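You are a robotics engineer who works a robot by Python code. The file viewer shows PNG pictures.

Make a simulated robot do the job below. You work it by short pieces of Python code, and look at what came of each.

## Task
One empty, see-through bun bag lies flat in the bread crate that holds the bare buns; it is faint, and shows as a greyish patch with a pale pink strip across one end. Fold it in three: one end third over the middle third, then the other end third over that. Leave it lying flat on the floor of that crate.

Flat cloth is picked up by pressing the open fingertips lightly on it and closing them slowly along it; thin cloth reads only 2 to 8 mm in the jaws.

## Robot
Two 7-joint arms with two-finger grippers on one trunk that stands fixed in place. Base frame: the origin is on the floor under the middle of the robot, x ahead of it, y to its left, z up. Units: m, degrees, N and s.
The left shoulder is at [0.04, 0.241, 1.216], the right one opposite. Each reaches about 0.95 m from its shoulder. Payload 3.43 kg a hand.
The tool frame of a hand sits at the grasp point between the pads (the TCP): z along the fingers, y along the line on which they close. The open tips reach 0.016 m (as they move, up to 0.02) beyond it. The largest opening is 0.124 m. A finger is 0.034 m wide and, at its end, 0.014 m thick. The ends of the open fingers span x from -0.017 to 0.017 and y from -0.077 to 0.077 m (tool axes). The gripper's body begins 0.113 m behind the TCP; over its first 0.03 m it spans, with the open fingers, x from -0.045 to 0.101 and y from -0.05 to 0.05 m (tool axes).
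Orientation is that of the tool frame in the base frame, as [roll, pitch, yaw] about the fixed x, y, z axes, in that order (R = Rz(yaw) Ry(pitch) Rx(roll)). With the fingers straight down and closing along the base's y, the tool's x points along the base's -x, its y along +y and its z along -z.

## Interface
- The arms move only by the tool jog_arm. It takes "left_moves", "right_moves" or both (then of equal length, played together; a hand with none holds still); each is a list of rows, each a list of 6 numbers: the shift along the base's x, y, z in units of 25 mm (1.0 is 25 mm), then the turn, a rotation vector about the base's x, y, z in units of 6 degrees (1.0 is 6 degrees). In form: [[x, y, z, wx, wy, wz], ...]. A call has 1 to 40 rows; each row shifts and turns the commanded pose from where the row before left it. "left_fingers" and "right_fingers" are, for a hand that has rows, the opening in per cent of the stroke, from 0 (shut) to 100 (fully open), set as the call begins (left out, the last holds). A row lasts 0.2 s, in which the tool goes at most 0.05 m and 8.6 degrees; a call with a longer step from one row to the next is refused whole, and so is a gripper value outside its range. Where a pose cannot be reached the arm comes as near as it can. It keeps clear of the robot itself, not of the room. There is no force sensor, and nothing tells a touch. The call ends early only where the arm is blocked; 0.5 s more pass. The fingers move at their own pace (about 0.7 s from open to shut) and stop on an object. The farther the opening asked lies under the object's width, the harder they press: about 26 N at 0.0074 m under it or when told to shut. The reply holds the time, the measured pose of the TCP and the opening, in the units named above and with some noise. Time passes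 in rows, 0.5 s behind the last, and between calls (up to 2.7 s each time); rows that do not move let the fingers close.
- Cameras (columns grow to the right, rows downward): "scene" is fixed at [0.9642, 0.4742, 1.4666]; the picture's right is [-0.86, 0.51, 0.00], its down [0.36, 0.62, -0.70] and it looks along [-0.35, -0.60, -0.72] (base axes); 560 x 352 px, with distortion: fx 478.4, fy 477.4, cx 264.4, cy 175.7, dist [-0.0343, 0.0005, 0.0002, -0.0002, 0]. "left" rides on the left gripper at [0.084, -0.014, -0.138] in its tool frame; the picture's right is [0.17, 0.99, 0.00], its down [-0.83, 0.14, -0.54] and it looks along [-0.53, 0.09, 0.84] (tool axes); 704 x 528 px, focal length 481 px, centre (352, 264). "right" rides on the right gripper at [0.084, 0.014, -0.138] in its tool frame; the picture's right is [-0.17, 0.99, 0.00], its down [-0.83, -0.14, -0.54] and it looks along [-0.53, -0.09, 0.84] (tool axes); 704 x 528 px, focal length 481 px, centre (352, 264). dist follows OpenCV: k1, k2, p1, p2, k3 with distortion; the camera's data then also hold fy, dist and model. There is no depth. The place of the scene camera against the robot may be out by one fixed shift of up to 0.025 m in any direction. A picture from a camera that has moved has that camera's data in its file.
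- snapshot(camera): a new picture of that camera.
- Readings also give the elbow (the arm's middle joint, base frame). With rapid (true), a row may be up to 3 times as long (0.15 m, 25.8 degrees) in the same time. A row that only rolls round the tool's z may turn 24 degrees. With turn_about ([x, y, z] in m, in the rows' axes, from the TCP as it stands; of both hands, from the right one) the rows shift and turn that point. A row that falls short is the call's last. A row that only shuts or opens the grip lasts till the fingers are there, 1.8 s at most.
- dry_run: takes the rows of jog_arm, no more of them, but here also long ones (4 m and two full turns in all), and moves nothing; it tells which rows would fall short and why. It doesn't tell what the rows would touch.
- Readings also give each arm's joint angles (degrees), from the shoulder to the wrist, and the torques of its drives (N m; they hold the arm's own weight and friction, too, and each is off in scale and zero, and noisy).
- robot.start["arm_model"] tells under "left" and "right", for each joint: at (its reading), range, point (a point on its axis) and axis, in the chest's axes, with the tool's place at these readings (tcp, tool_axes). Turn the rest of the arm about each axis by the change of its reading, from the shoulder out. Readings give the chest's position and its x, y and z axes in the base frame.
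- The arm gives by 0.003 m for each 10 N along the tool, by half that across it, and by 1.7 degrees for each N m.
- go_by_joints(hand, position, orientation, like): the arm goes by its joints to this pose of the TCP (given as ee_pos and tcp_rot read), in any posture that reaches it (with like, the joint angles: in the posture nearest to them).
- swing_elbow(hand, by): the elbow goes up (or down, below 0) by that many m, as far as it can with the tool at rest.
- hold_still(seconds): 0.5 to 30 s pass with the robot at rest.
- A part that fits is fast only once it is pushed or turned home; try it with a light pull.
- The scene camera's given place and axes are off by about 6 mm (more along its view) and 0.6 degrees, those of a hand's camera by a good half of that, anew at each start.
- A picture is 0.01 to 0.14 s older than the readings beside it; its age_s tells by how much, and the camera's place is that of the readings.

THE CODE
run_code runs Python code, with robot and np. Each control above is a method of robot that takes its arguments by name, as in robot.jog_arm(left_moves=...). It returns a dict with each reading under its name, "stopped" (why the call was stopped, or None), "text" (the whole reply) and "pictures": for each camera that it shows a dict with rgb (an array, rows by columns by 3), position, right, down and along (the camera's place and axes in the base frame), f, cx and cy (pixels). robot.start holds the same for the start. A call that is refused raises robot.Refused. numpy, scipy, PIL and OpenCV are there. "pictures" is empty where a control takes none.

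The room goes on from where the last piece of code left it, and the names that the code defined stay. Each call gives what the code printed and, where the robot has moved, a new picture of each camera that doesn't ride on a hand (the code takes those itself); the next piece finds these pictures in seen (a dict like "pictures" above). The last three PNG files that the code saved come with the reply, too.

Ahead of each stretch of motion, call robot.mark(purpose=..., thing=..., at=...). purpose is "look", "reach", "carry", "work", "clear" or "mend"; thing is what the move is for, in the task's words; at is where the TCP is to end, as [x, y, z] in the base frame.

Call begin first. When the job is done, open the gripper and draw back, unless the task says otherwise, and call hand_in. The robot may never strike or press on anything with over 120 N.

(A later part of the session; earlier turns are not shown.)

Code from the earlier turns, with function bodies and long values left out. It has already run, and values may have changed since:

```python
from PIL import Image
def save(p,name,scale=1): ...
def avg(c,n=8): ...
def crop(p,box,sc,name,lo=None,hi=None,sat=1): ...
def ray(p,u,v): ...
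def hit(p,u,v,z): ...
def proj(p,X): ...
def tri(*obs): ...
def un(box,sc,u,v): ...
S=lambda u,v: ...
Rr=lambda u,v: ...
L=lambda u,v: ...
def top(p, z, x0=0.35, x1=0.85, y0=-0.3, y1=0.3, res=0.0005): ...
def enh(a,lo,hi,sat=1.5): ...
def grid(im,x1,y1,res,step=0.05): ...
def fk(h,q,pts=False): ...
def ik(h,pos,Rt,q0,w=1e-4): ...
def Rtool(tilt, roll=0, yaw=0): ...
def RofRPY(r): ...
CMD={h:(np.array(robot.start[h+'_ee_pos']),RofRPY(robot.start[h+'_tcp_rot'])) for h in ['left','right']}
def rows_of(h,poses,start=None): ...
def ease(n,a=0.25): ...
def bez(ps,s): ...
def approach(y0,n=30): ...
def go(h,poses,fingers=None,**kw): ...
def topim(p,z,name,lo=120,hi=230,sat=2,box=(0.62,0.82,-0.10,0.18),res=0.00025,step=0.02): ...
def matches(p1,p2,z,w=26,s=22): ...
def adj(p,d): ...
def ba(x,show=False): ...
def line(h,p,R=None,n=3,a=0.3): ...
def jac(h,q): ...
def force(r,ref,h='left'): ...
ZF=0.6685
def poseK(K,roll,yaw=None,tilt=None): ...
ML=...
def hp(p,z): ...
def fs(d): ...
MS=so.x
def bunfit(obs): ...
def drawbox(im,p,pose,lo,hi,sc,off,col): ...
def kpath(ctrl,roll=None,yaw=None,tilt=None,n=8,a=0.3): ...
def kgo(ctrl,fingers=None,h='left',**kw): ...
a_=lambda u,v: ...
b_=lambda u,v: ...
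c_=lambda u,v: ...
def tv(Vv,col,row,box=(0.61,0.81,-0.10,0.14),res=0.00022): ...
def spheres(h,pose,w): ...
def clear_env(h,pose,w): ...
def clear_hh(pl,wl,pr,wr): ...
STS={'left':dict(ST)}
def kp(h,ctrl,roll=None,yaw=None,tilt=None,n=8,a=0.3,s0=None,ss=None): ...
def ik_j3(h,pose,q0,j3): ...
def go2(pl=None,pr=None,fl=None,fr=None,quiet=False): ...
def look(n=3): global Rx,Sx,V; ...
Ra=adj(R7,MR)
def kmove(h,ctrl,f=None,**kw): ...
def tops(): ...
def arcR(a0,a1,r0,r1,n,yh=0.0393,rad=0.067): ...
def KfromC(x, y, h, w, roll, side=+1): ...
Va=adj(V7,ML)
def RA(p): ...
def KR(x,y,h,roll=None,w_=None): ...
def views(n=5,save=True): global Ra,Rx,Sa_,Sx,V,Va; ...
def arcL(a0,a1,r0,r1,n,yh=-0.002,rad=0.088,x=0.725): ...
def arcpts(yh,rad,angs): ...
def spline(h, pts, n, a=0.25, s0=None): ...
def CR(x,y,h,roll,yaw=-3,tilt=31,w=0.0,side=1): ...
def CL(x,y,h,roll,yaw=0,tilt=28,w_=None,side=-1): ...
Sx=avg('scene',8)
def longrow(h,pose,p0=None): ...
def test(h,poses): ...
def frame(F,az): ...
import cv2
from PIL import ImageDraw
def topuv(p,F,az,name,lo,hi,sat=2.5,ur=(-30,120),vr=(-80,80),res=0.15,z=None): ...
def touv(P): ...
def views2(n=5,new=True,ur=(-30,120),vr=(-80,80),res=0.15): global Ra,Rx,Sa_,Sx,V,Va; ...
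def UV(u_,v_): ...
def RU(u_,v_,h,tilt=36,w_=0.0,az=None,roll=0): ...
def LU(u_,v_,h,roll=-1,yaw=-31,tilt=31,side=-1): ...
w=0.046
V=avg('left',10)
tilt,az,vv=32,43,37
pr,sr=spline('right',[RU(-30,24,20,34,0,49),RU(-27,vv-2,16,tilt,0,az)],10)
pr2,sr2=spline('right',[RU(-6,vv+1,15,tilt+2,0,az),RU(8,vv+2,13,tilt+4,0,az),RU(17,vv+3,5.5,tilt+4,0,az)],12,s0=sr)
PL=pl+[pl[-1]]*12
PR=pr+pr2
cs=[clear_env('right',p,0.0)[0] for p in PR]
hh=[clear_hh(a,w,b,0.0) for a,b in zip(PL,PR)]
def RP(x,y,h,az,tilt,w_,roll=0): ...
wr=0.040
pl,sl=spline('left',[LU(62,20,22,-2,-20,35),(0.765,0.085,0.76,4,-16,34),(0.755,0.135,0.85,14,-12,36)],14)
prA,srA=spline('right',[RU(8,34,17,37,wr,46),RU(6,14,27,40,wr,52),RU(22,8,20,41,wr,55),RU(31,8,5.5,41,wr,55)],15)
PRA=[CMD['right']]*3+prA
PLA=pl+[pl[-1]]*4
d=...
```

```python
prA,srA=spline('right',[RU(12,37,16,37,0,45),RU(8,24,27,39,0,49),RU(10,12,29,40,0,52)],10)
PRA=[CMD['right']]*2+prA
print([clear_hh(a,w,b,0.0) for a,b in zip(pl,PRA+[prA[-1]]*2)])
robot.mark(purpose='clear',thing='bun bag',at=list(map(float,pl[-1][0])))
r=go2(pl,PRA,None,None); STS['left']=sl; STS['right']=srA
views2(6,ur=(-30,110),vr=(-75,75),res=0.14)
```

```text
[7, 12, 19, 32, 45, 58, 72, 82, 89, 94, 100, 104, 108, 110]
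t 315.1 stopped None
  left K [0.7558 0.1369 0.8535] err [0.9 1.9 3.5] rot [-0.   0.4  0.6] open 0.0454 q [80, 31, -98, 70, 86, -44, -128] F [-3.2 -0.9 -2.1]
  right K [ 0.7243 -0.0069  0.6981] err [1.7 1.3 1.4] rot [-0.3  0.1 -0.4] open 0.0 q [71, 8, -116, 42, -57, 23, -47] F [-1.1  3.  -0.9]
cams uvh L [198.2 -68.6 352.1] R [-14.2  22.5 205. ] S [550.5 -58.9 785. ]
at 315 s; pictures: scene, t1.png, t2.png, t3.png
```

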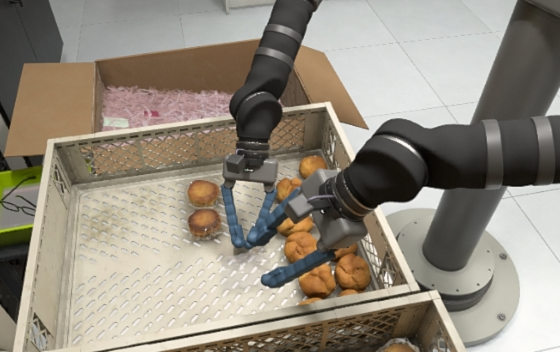

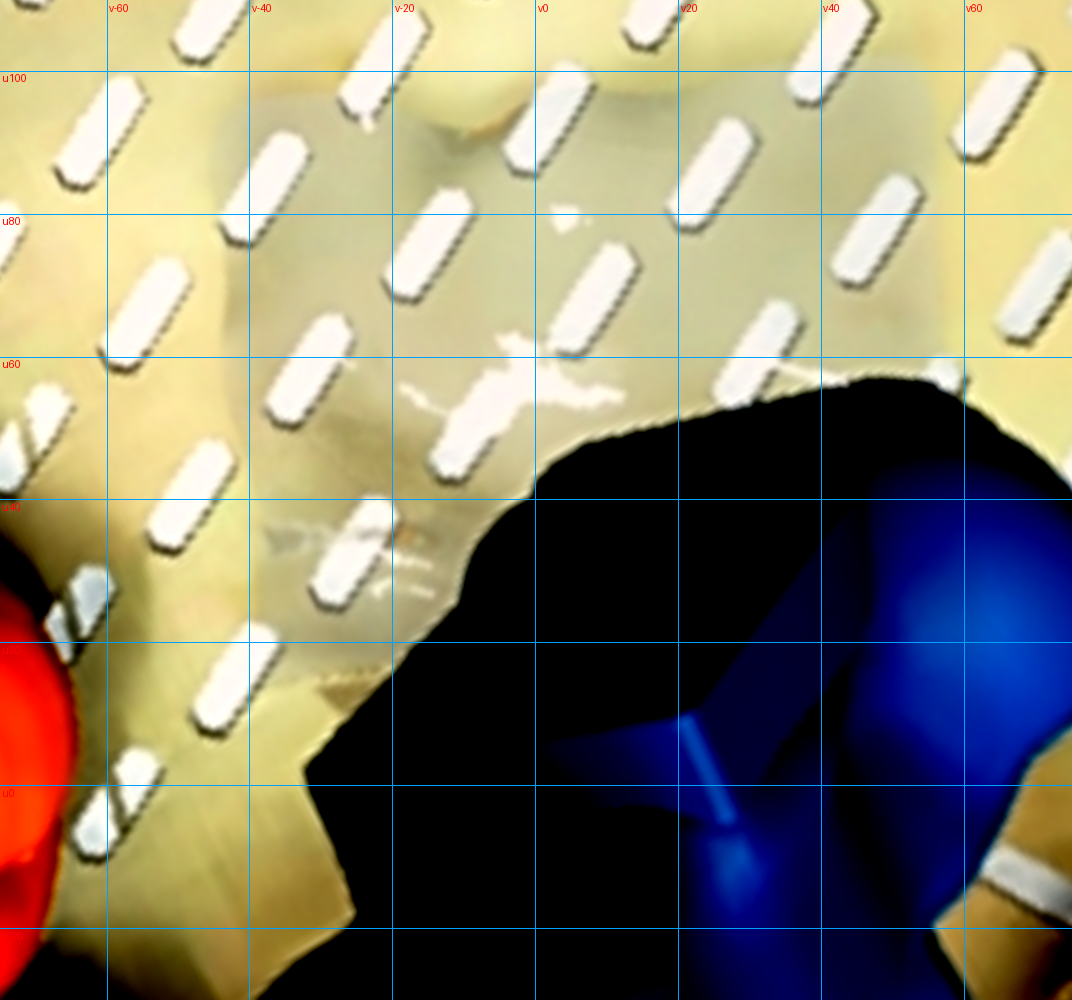

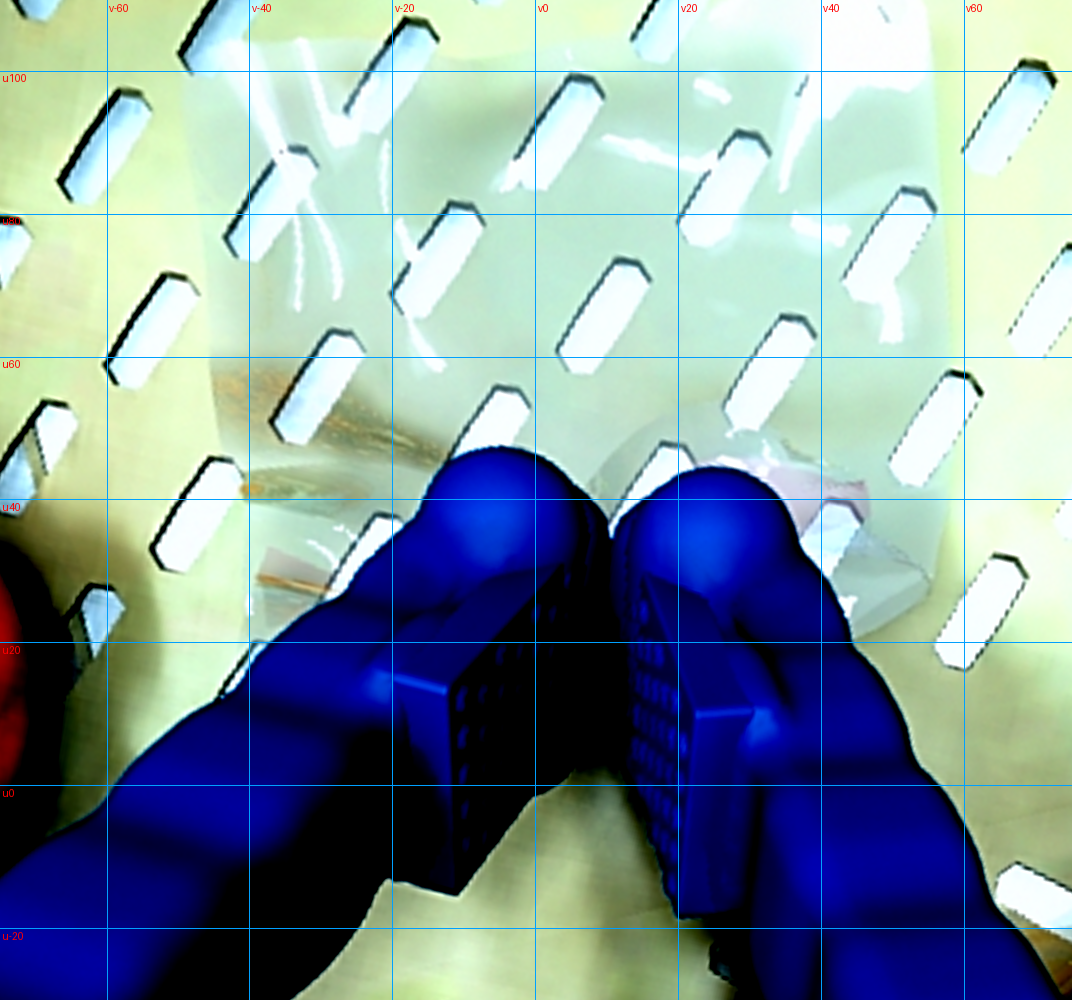

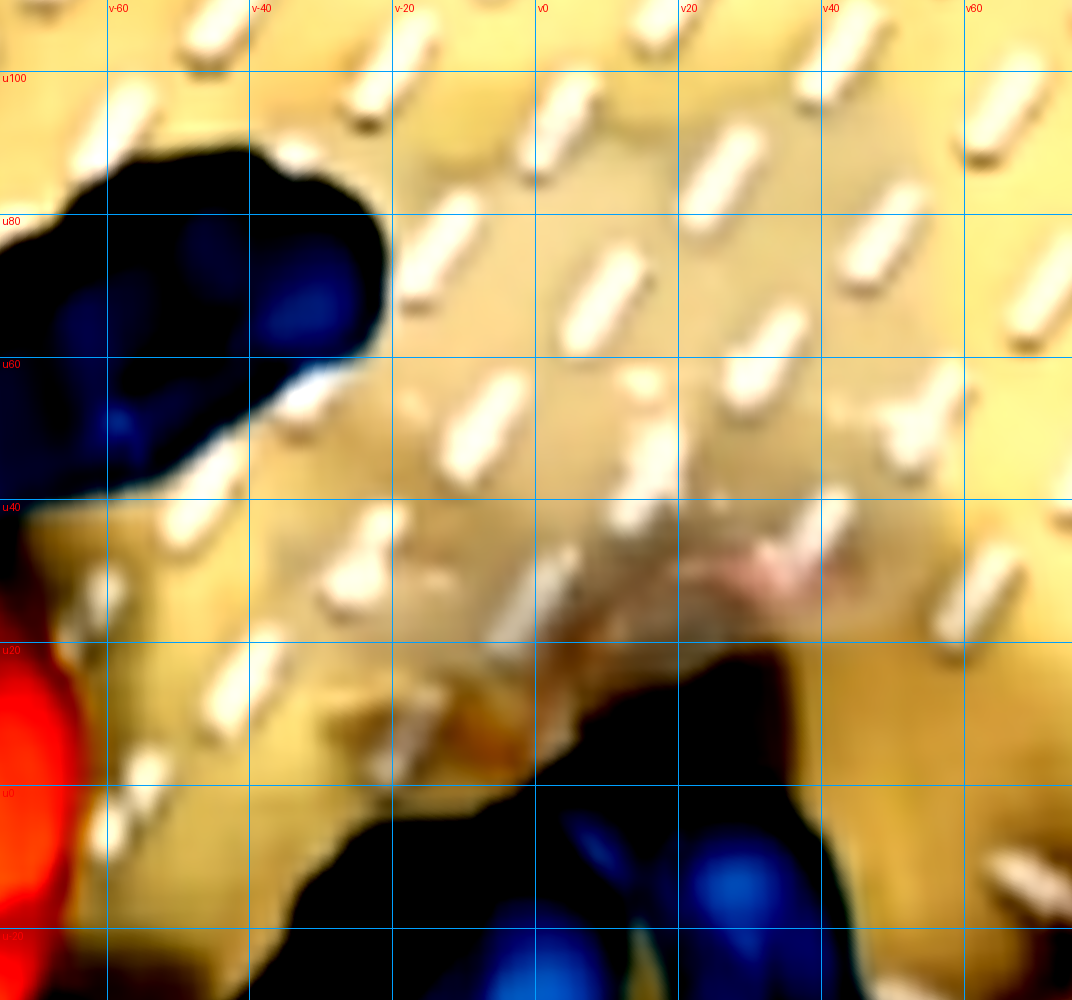

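```python
pl,sl=spline('left',[(0.745,0.105,0.77,5,-16,33),LU(71,-21,30,-2,-20,31),LU(69,-20,12,-3,-20,31),LU(69,-20,3.8,-3,-20,31)],16)
wr=0.040
pr,sr=spline('right',[RU(0,7,27,39,wr,54),RU(-8,5,19,38,wr,56)],8)
pr2,sr2=spline('right',[RU(8,5,18,38,wr,56),RU(20,5,13,39,wr,56),RU(25,5,5.5,40,wr,56)],10,s0=sr)
PL=pl+[pl[-1]]*10; PR=pr+[pr[-1]]*8+pr2
d=robot.dry_run(left_moves=rows_of('left',PL),right_moves=rows_of('right',PR)); cs=[clear_env('right',p,wr)[0] for p in PR]; hh=[clear_hh(a,w,b,wr) for a,b in zip(PL,PR)]
ce=np.min([clear_env('left',p,w) for p in pl],axis=0)
print(min(cs),hh,ce,d['text'])
if 'every row' in d['text'] and min(cs)>4 and min(hh)>1 and ce[0]>4 and ce[1]>4:
    robot.mark(purpose='mend',thing='middle third of the bun bag',at=list(map(float,PR[-1][0])))
    r=go2(PL,PR,None,33); STS['right']=sr2; STS['left']=sl
    views2(6,ur=(-30,110),vr=(-75,75),res=0.14)
```

```text
26 [109, 108, 107, 104, 101, 98, 95, 87, 75, 63, 53, 44, 39, 37, 36, 35, 34, 31, 26, 22, 17, 13, 9, 6, 6, 6] [32.  10.  -0.5] every row is in reach
t 320.8 stopped None
  left K [0.7377 0.0905 0.6795] err [-0.6  3.3  3.6] rot [-0.3  0.   1. ] open 0.0454 q [67, 11, -105, 46, 74, -40, -134] F [-4.4 -0.3  5.2]
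  right K [0.727  0.0106 0.6779] err [2.2 2.4 1.9] rot [-0.1  0.2 -0. ] open 0.0405 q [64, 1, -107, 24, -54, 35, -69] F [1.4 1.9 1. ]
cams uvh L [107.6 -25.7 187.2] R [  3.   17.2 184. ] S [550.5 -58.9 785. ]
at 321 s; pictures: scene, t1.png, t2.png, t3.png
```

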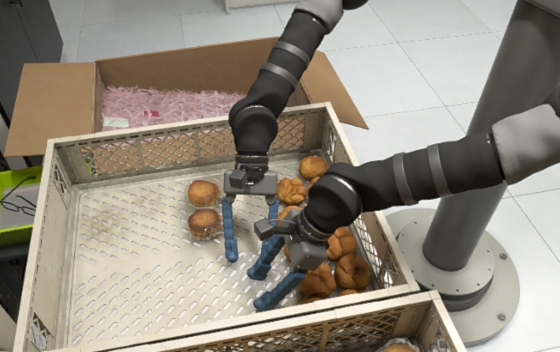

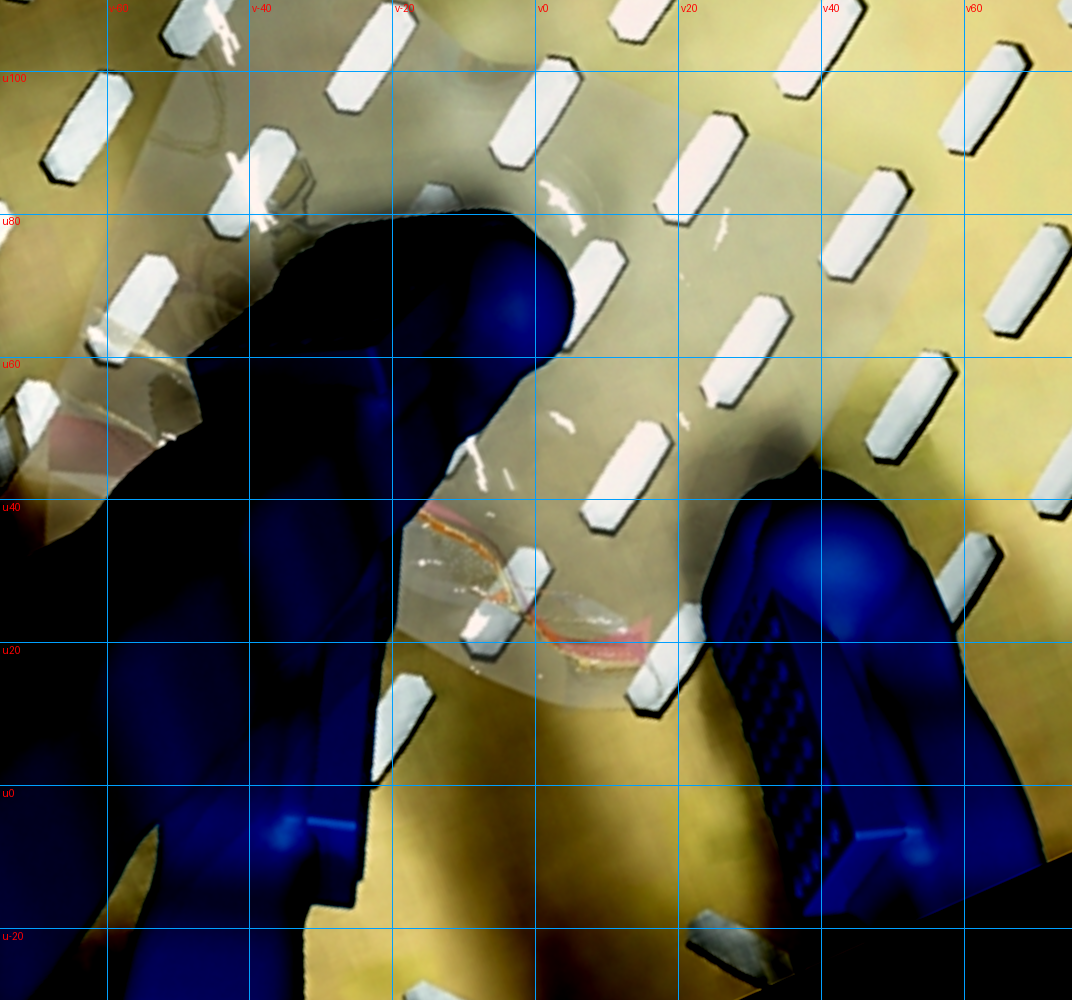

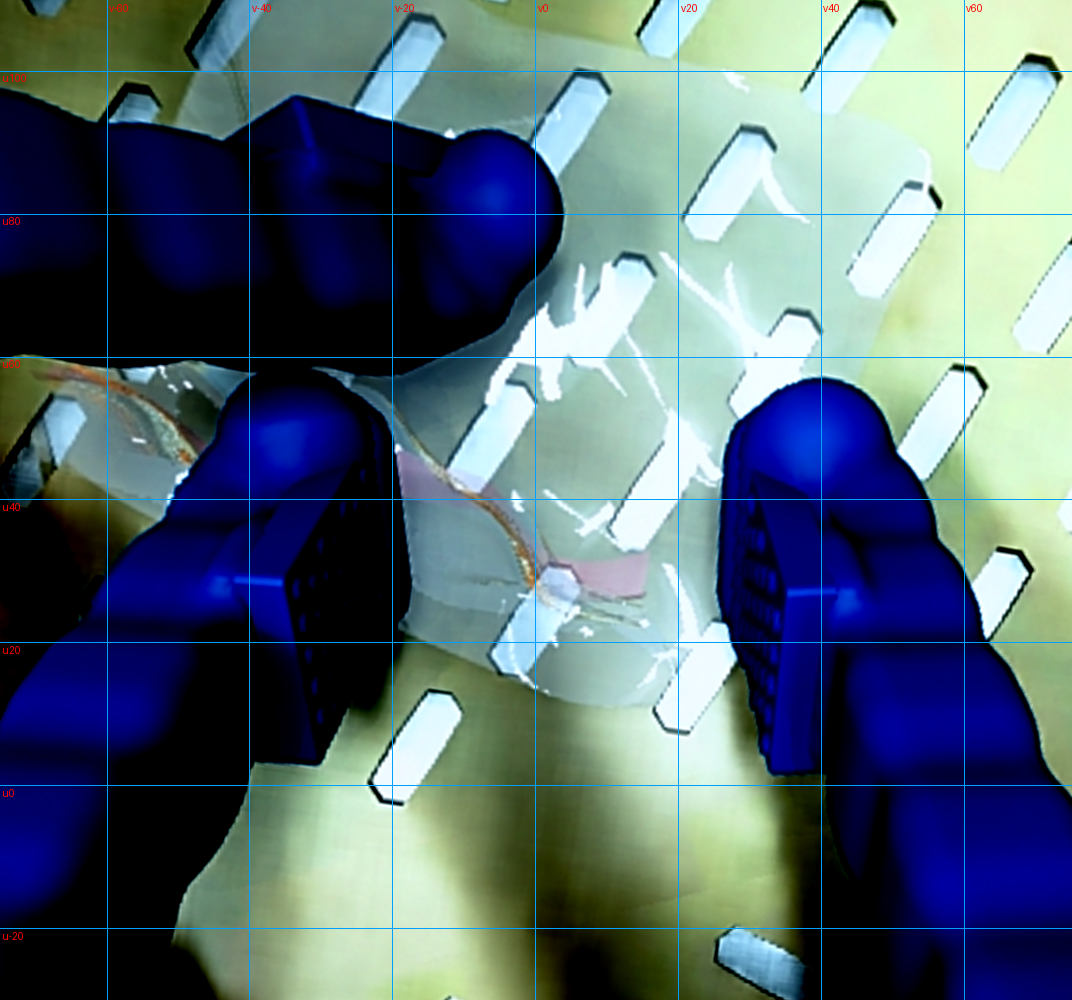

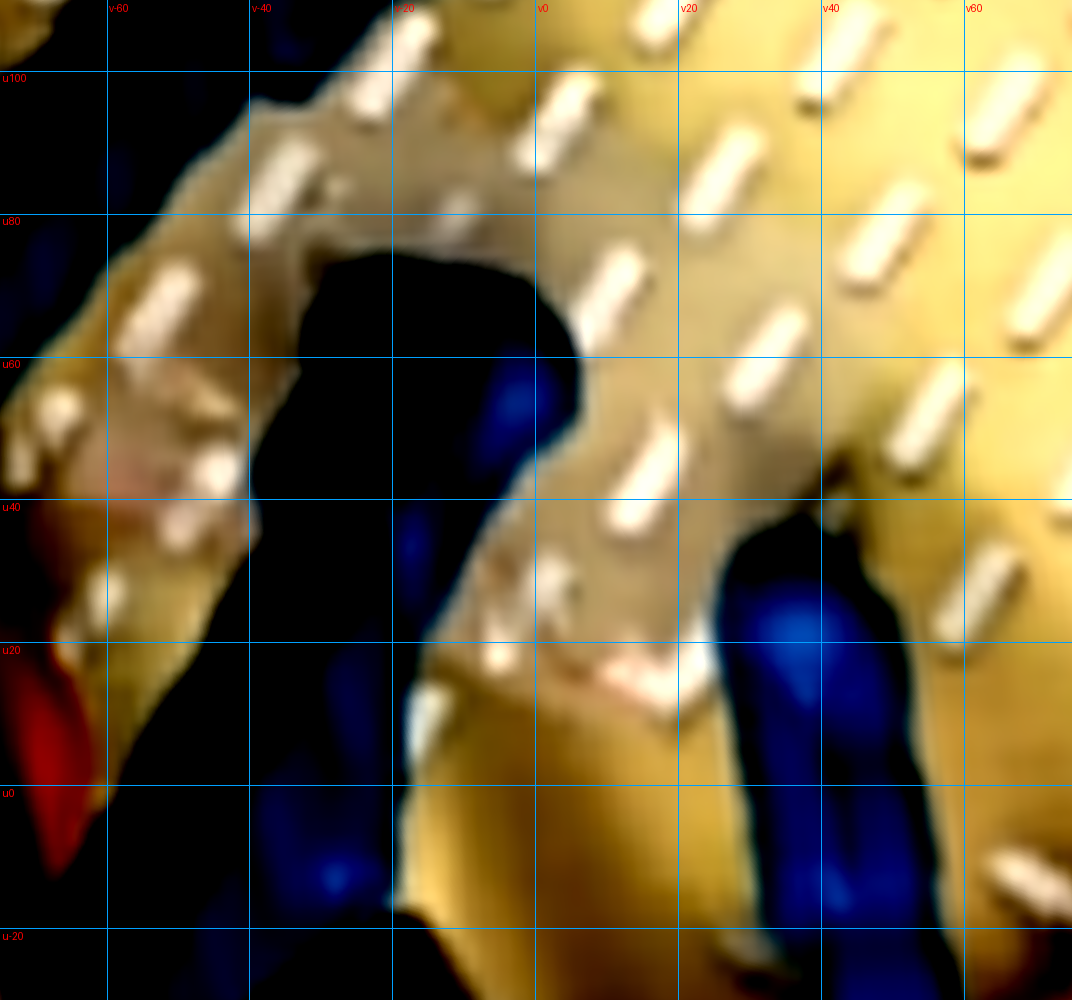

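```python
pl,sl=spline('left',[LU(72,-20,22,-2,-20,31),(0.748,0.105,0.76,4,-16,33),(0.755,0.135,0.85,14,-12,36)],14)
pr,sr=spline('right',[RU(20,4,18,40,wr,55),RU(8,-6,36,40,wr,52),RU(4,-14,44,40,wr,50)],10)
PR=pr+[pr[-1]]*4
print([clear_hh(a,w,b,wr) for a,b in zip(pl,PR)],np.min([clear_env('right',p,wr) for p in pr],axis=0),np.min([clear_env('left',p,w) for p in pl],axis=0))
robot.mark(purpose='clear',thing='bun bag',at=list(map(float,pl[-1][0])))
r=go2(pl,PR,None,None); STS['left']=sl; STS['right']=sr
FF=tuple(UV(24,-24)); AZ=33; print(FF)
views2(8,ur=(-30,110),vr=(-75,75),res=0.14)
```

```text
[7, 10, 16, 27, 40, 53, 67, 80, 92, 98, 102, 106, 108, 109] [ 23.  111.    2.6] [33.   9.   2.4]
t 324.1 stopped None
  left K [0.7538 0.1365 0.8512] err [-1.1  1.5  1.2] rot [-0.2  0.6  0.9] open 0.0454 q [80, 31, -98, 70, 86, -43, -128] F [-4.2 -0.2 -1.4]
  right K [6.988e-01 1.000e-04 7.145e-01] err [ 1.3 -0.8  0. ] rot [-0.  -0.   0.2] open 0.0405 q [79, 10, -130, 57, -59, 11, -25] F [-7.9  0.7  3.8]
(np.float64(0.7000470664328762), np.float64(0.02316644099522302))
cams uvh L [ 141.4 -110.   350.5] R [-32.7  38.3 221.7] S [ 466.8 -246.   785. ]
at 324 s; pictures: scene, t1.png, t2.png, t3.png
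```

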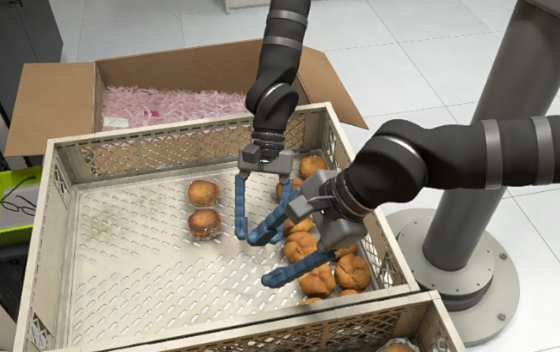

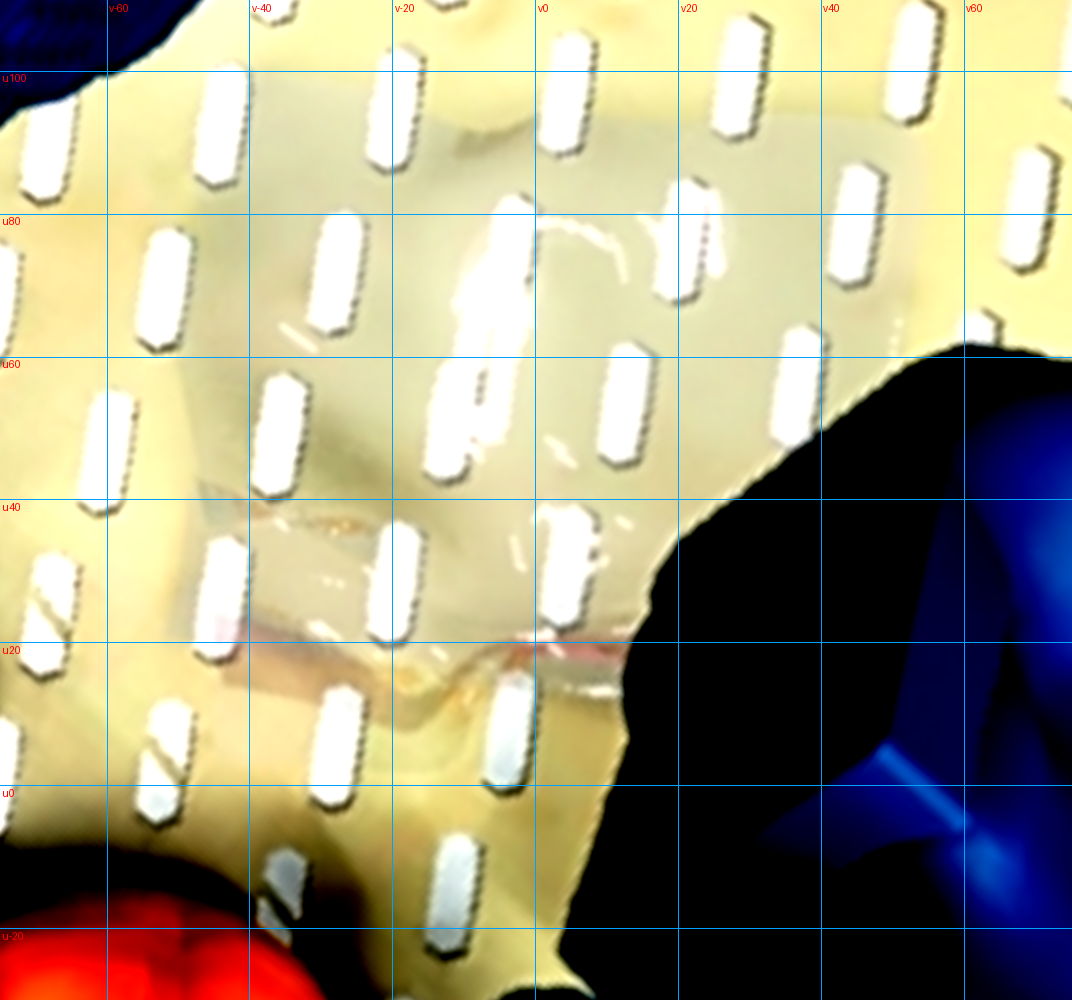

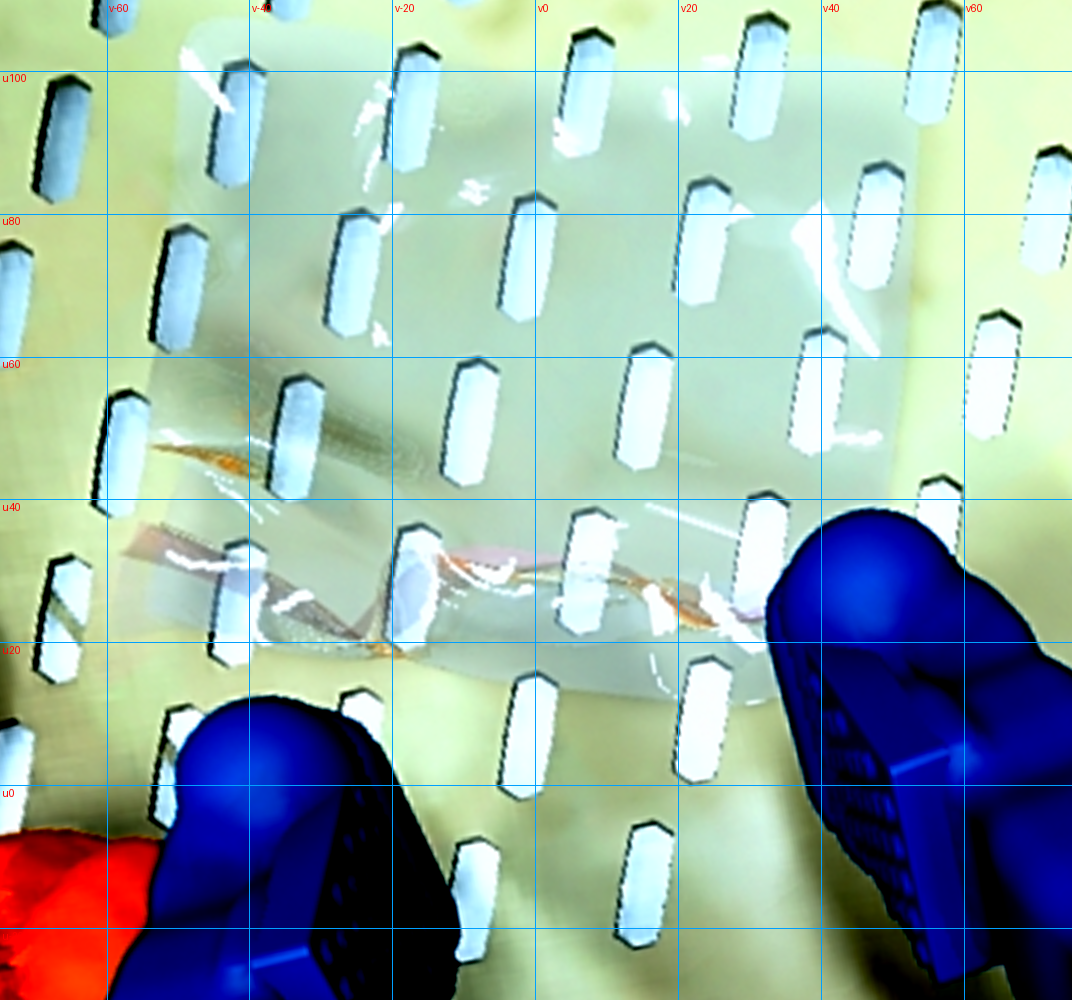

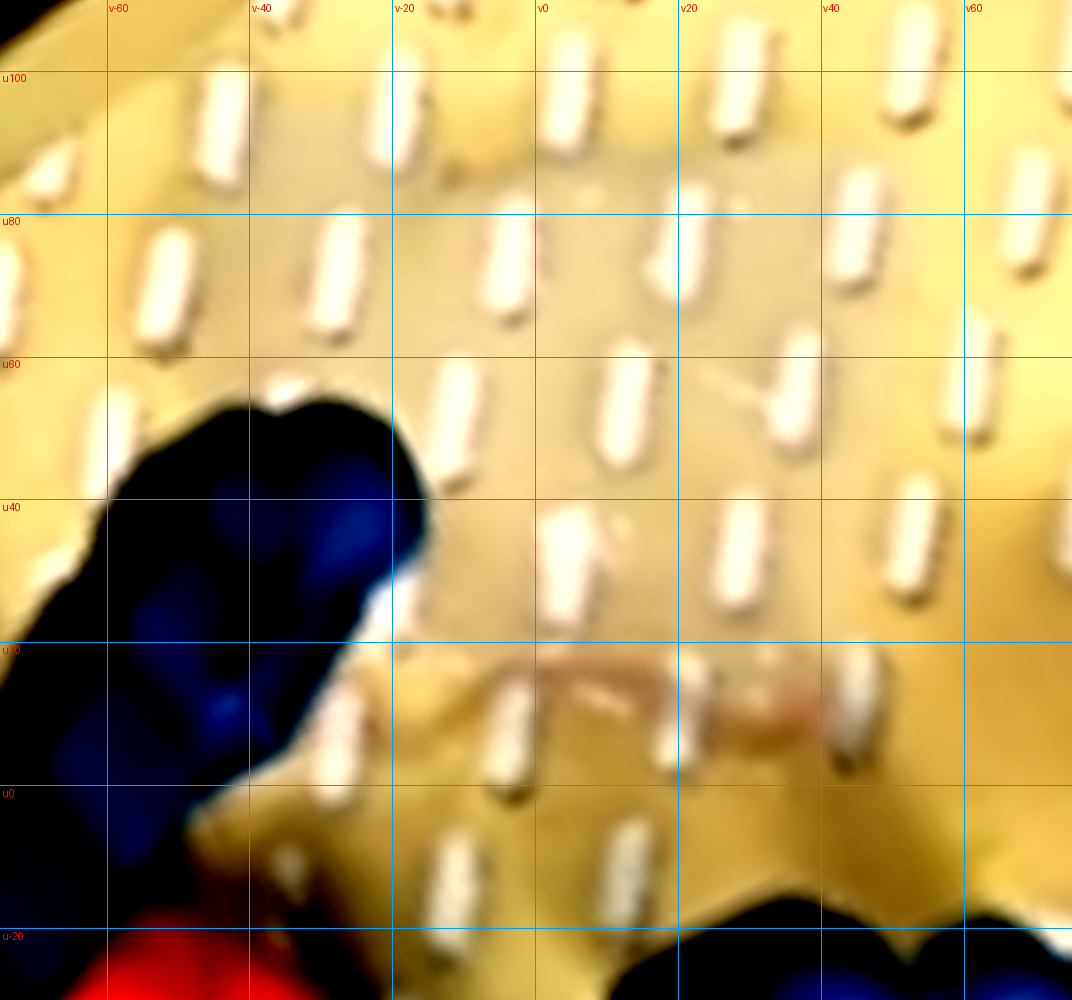

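```python
Rx=avg('right',16)
crop(Rx,(190,0,560,300),3.2,'r.png',150,255,2.5)
a=np.asarray(Rx['rgb']).astype(np.float32); g=a[...,2]-0.5*(a[...,0]+a[...,1])
g=cv2.GaussianBlur(g,(0,0),0.7)[0:300,190:560]; lo,hi=np.percentile(g,[3,85])
Image.fromarray(np.uint8(np.clip((g-lo)/(hi-lo),0,1)*255)).resize((1184,960),Image.BICUBIC).save('r2.png')
```

```text
at 324 s; pictures: r.png, r2.png
```

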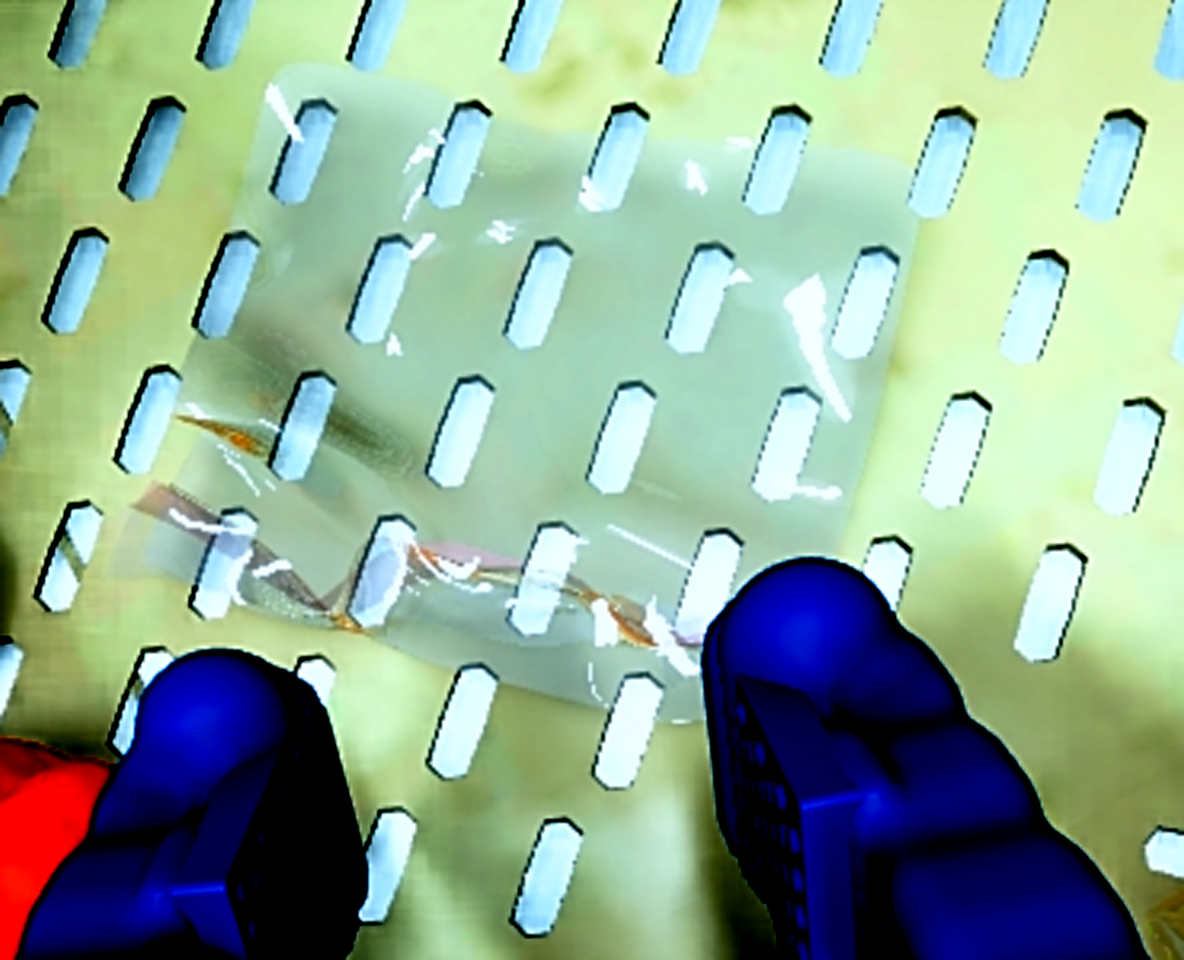

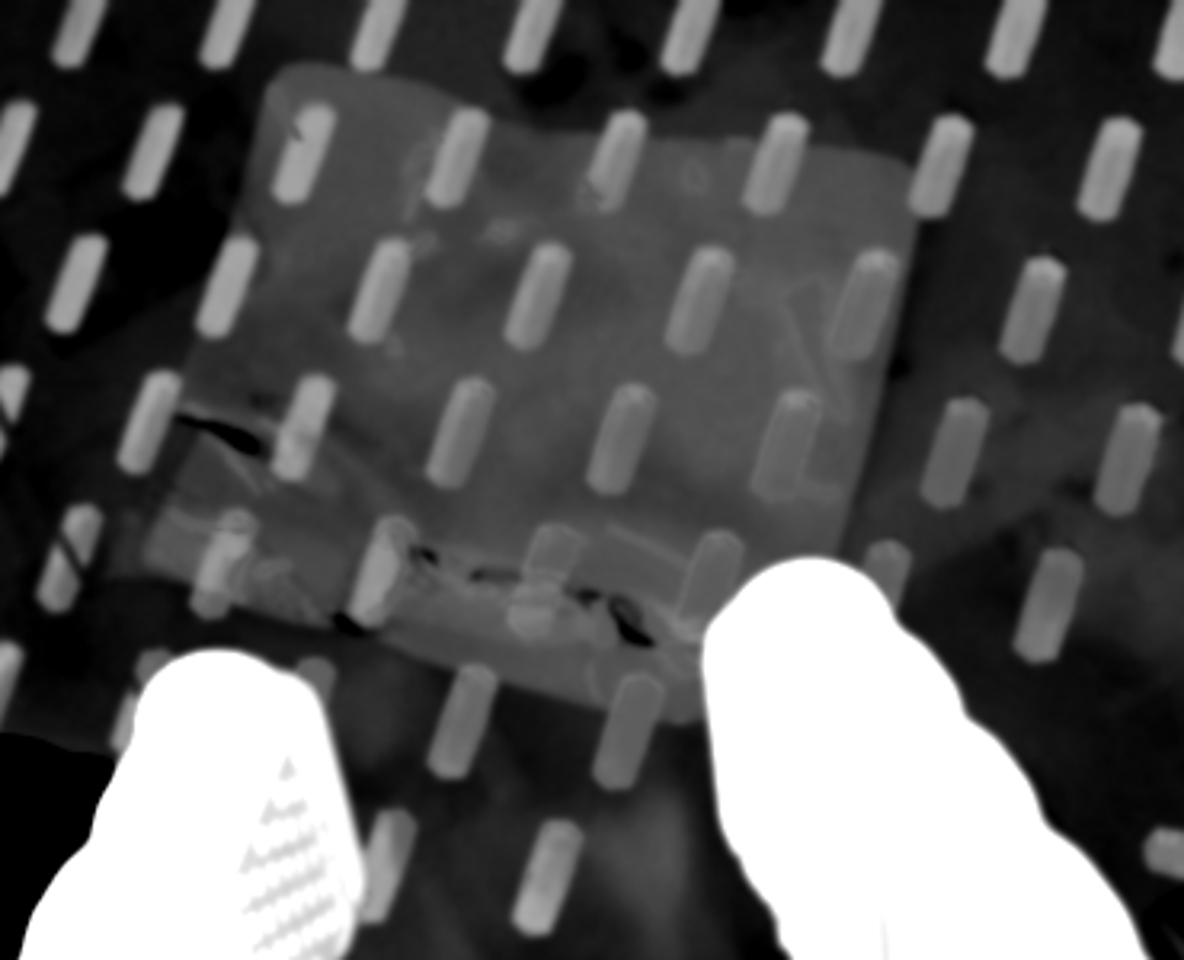

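```python
def bdim(p,F,az,name,ur=(-30,110),vr=(-75,75),res=0.14):
    q=dict(p); a=np.asarray(p['rgb']).astype(np.float32); g=(a[...,2]-0.5*(a[...,0]+a[...,1]))/(a.mean(2)+20)
    F_,u,v=frame(F,az); us=np.arange(ur[1],ur[0],-res); vs=np.arange(vr[0],vr[1],res); U,Vv=np.meshgrid(us,vs,indexing='ij')
    P=np.stack([F_[0]+(U*u[0]+Vv*v[0])/1000,F_[1]+(U*u[1]+Vv*v[1])/1000,np.full(U.shape,ZF)],-1)
    m=proj(p,P).astype(np.float32); t=cv2.remap(cv2.GaussianBlur(g,(0,0),0.6),m[...,0],m[...,1],cv2.INTER_CUBIC,borderValue=np.nan)
    br=cv2.remap(a.mean(2),m[...,0],m[...,1],cv2.INTER_LINEAR); ok=np.isfinite(t)&(br>130)
    lo,hi=np.percentile(t[ok],[4,93]); t=np.nan_to_num(np.clip((t-lo)/(hi-lo),0,1))
    pk=cv2.remap(cv2.GaussianBlur((a[...,0]-a[...,1])/(a.mean(2)+20),(0,0),0.6),m[...,0],m[...,1],cv2.INTER_CUBIC); pk=np.clip((pk-np.median(pk[ok])-0.012)/0.05,0,1)*(br>90)
    rgb=np.stack([np.maximum(t,pk),t*(1-0.7*pk),t*(1-0.3*pk)],-1)*255; rgb[br<70]=(0,0,90)
    im=Image.fromarray(np.uint8(rgb)); d=ImageDraw.Draw(im)
    for a_ in range(-200,200,20):
        if ur[0]<a_<ur[1]: yy=(ur[1]-a_)/res; d.line([(0,yy),(im.size[0],yy)],fill=(0,160,255)); d.text((2,yy+1),'u%d'%a_,fill=(255,255,0))
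        if vr[0]<a_<vr[1]: xx=(a_-vr[0])/res; d.line([(xx,0),(xx,im.size[1])],fill=(0,160,255)); d.text((xx+2,2),'v%d'%a_,fill=(255,255,0))
    im.save(name)
def views3(n=8,ur=(-30,110),vr=(-75,75),res=0.15,new=True):
    global V,Rx,Sx,Va,Ra,Sa_
    if new: V=avg('left',n);Rx=avg('right',n);Sx=avg('scene',n); Va,Ra,Sa_=adj(V,ML),RA(Rx),adj(Sx,MS)
    bdim(Va,FF,AZ,'t1.png',ur,vr,res); bdim(Ra,FF,AZ,'t2.png',ur,vr,res); bdim(Sa_,FF,AZ,'t3.png',ur,vr,res)
    print('cams uvh L',touv(Va['position']),'R',touv(Ra['position']),'S',touv(Sa_['position']))
pr,sr=spline('right',[RU(30,0,50,36,wr,38),RU(52,-2,32,33,wr,30),RU(54,-2,14,33,wr,29),RU(54,-2,5,33,wr,29)],14)
pr2,sr2=spline('right',[RP(0.738,0.028,5.5,47,37,wr)],10,s0=sr)
PR=pr+[pr[-1]]*2+pr2
d=robot.dry_run(right_moves=rows_of('right',PR)); ce=np.min([clear_env('right',p,wr) for p in PR],axis=0); print(ce,min(clear_hh(CMD['left'],w,b,wr) for b in PR),d['text'])
if 'every row' in d['text'] and ce[0]>4:
    robot.mark(purpose='mend',thing='middle third of the bun bag',at=list(map(float,PR[-1][0])))
    r=go2(None,PR,None,None,True); STS['right']=sr2
    AZ=51; FF=(0.738-0.040*np.cos(np.radians(51)),0.028-0.040*np.sin(np.radians(51)))
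    views3()
```

```text
[23.  87.   0.7] 30 right hand would fall short: row 11, 12 (row 11: the arm is stretched; short by 0.004 m and 0.0 degrees; another posture of the arm reaches the last pose)
at 324 s; pictures: scene
```

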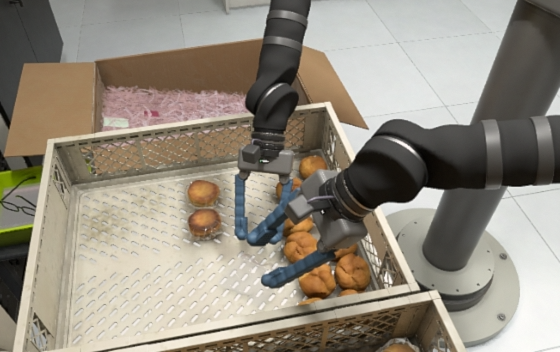

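```python
for tl in (35,37,39):
    pr,sr=spline('right',[RU(30,0,50,38,wr,40),RU(52,-2,32,tl,wr,31),RU(54,-2,14,tl,wr,30),RU(54,-2,5,tl,wr,30)],14)
    pr2,sr2=spline('right',[RP(0.738,0.028,5.5,48,38,wr)],10,s0=sr)
    PR=pr+[pr[-1]]*2+pr2
    d=robot.dry_run(right_moves=rows_of('right',PR)); ce=np.min([clear_env('right',p,wr) for p in PR],axis=0); print(tl,ce,d['text'])
    if 'every row' in d['text']: break
if 'every row' in d['text'] and ce[0]>4:
    robot.mark(purpose='mend',thing='middle third of the bun bag',at=list(map(float,PR[-1][0])))
    r=go2(None,PR,None,None,True); STS['right']=sr2
    AZ=51; FF=(0.738-0.040*np.cos(np.radians(51)),0.028-0.040*np.sin(np.radians(51)))
    views3()
```

```text
35 [23.  88.   0.7] right hand would fall short: row 13 (row 13: the arm is stretched; short by 0.005 m and 0.0 degrees; another posture of the arm reaches the last pose)
37 [23.  86.   0.7] every row is in reach
t 329.6 stopped None
  right K [0.7393 0.0282 0.6763] err [1.3 0.2 0.3] rot [ 0.  -0.  -0.3] open 0.0405 q [63, -7, -107, 14, -60, 34, -57] F [ 3.9  3.5 -1.1]
cams uvh L [180.9 -87.6 350.5] R [ 21.8  11.8 185. ] S [ 532.3 -116.2  785. ]
at 330 s; pictures: scene, t1.png, t2.png, t3.png
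```

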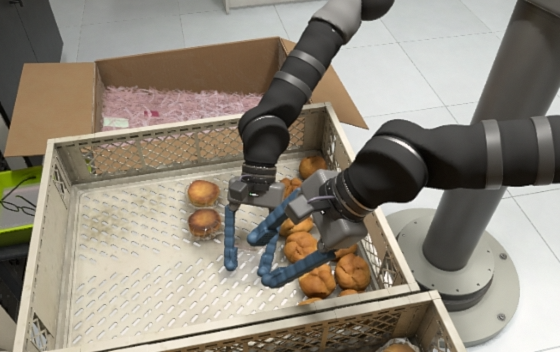

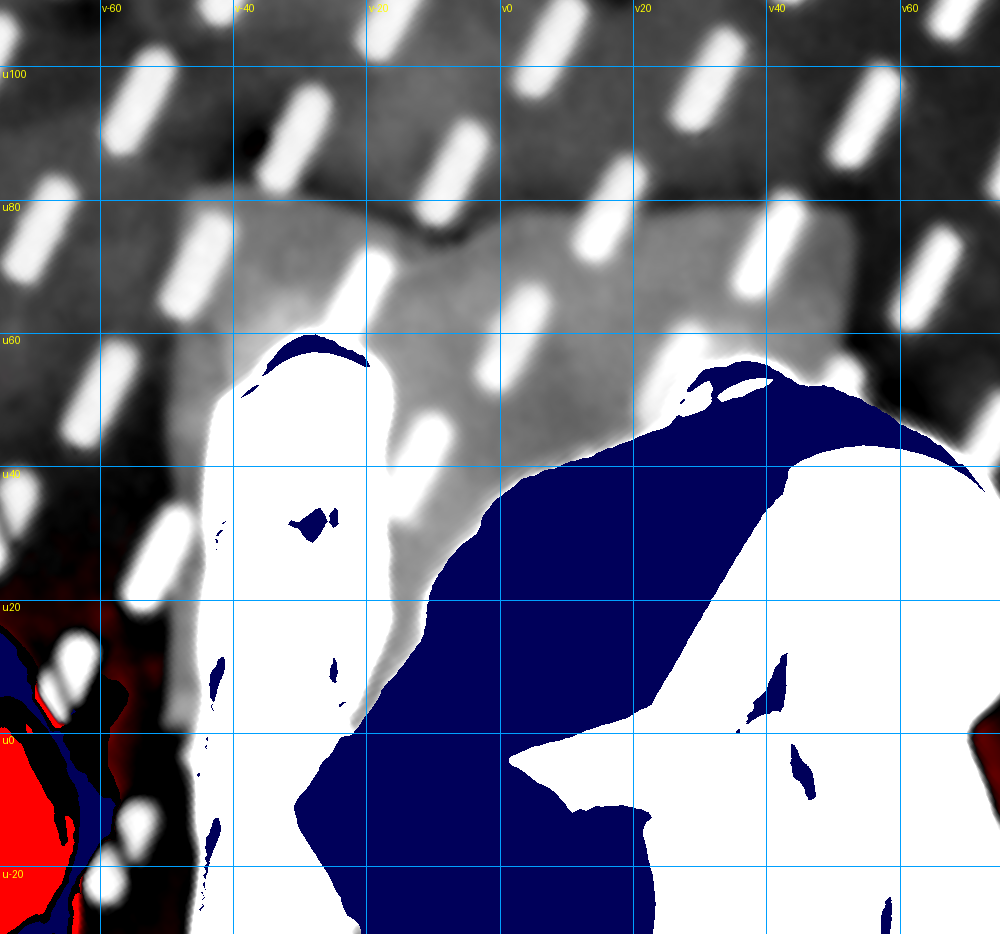

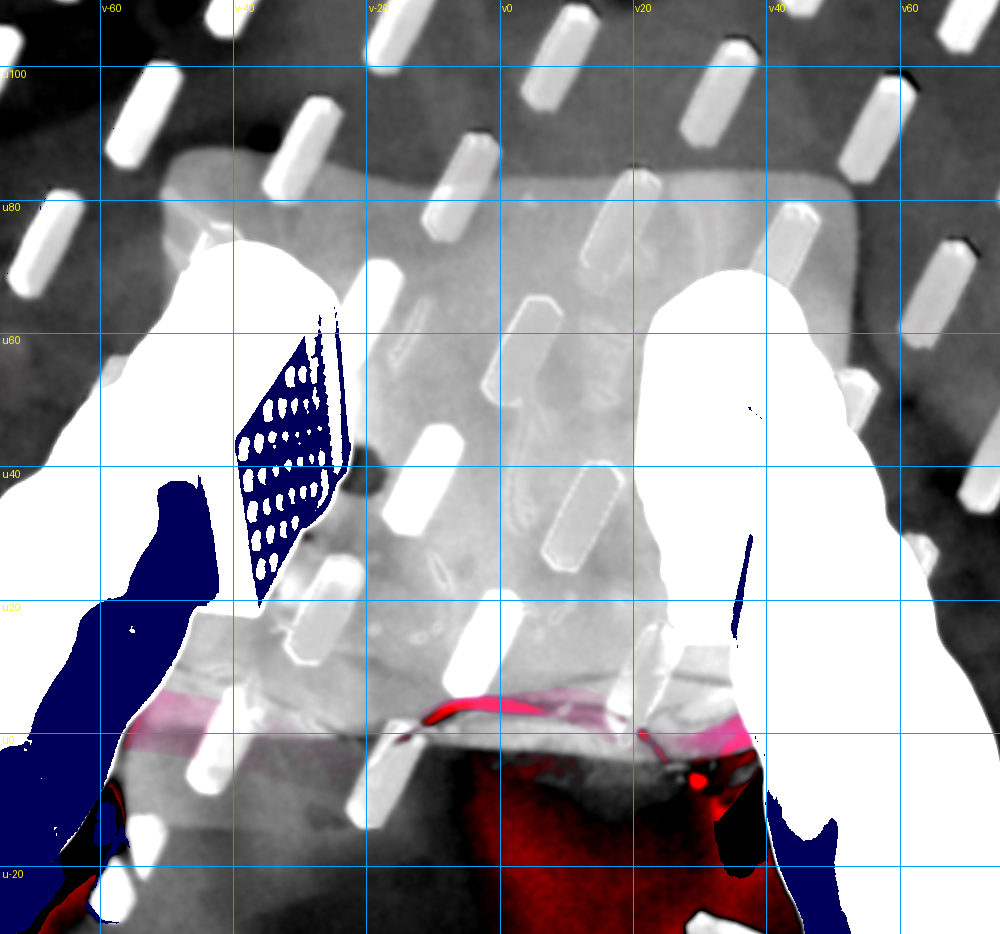

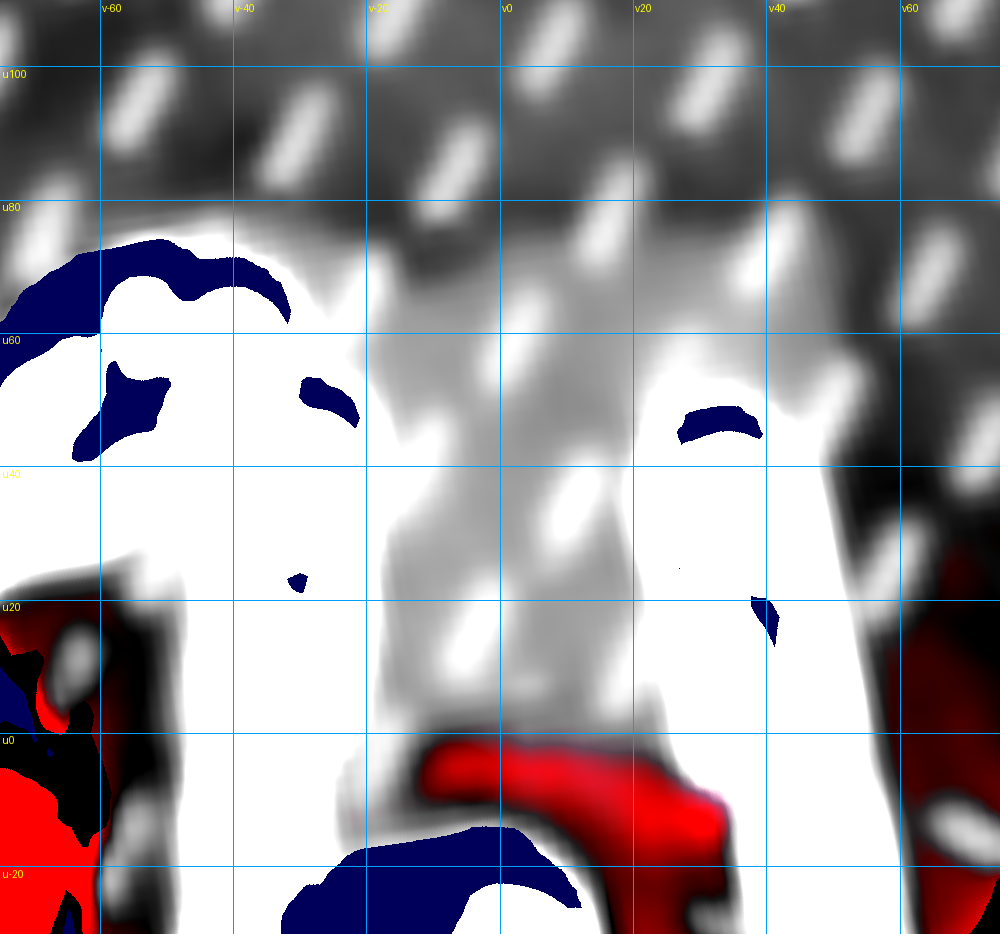

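```python
print(STS, FF, AZ)
views2(1)
```

```text
{'left': {'K': array([0.755, 0.135, 0.85 ]), 'roll': np.float64(14.0), 'yaw': np.float64(-12.0), 'tilt': np.float64(36.0)}, 'right': {'K': array([0.738, 0.028, 0.676]), 'roll': np.float64(0.0), 'yaw': np.float64(48.0), 'tilt': np.float64(38.0)}} (np.float64(0.7128271843580065), np.float64(-0.0030858384582788355)) 51
cams uvh L [180.9 -87.6 350.5] R [ 21.8  11.8 185. ] S [ 532.3 -116.2  785. ]
at 330 s; pictures: t1.png, t2.png, t3.png
```

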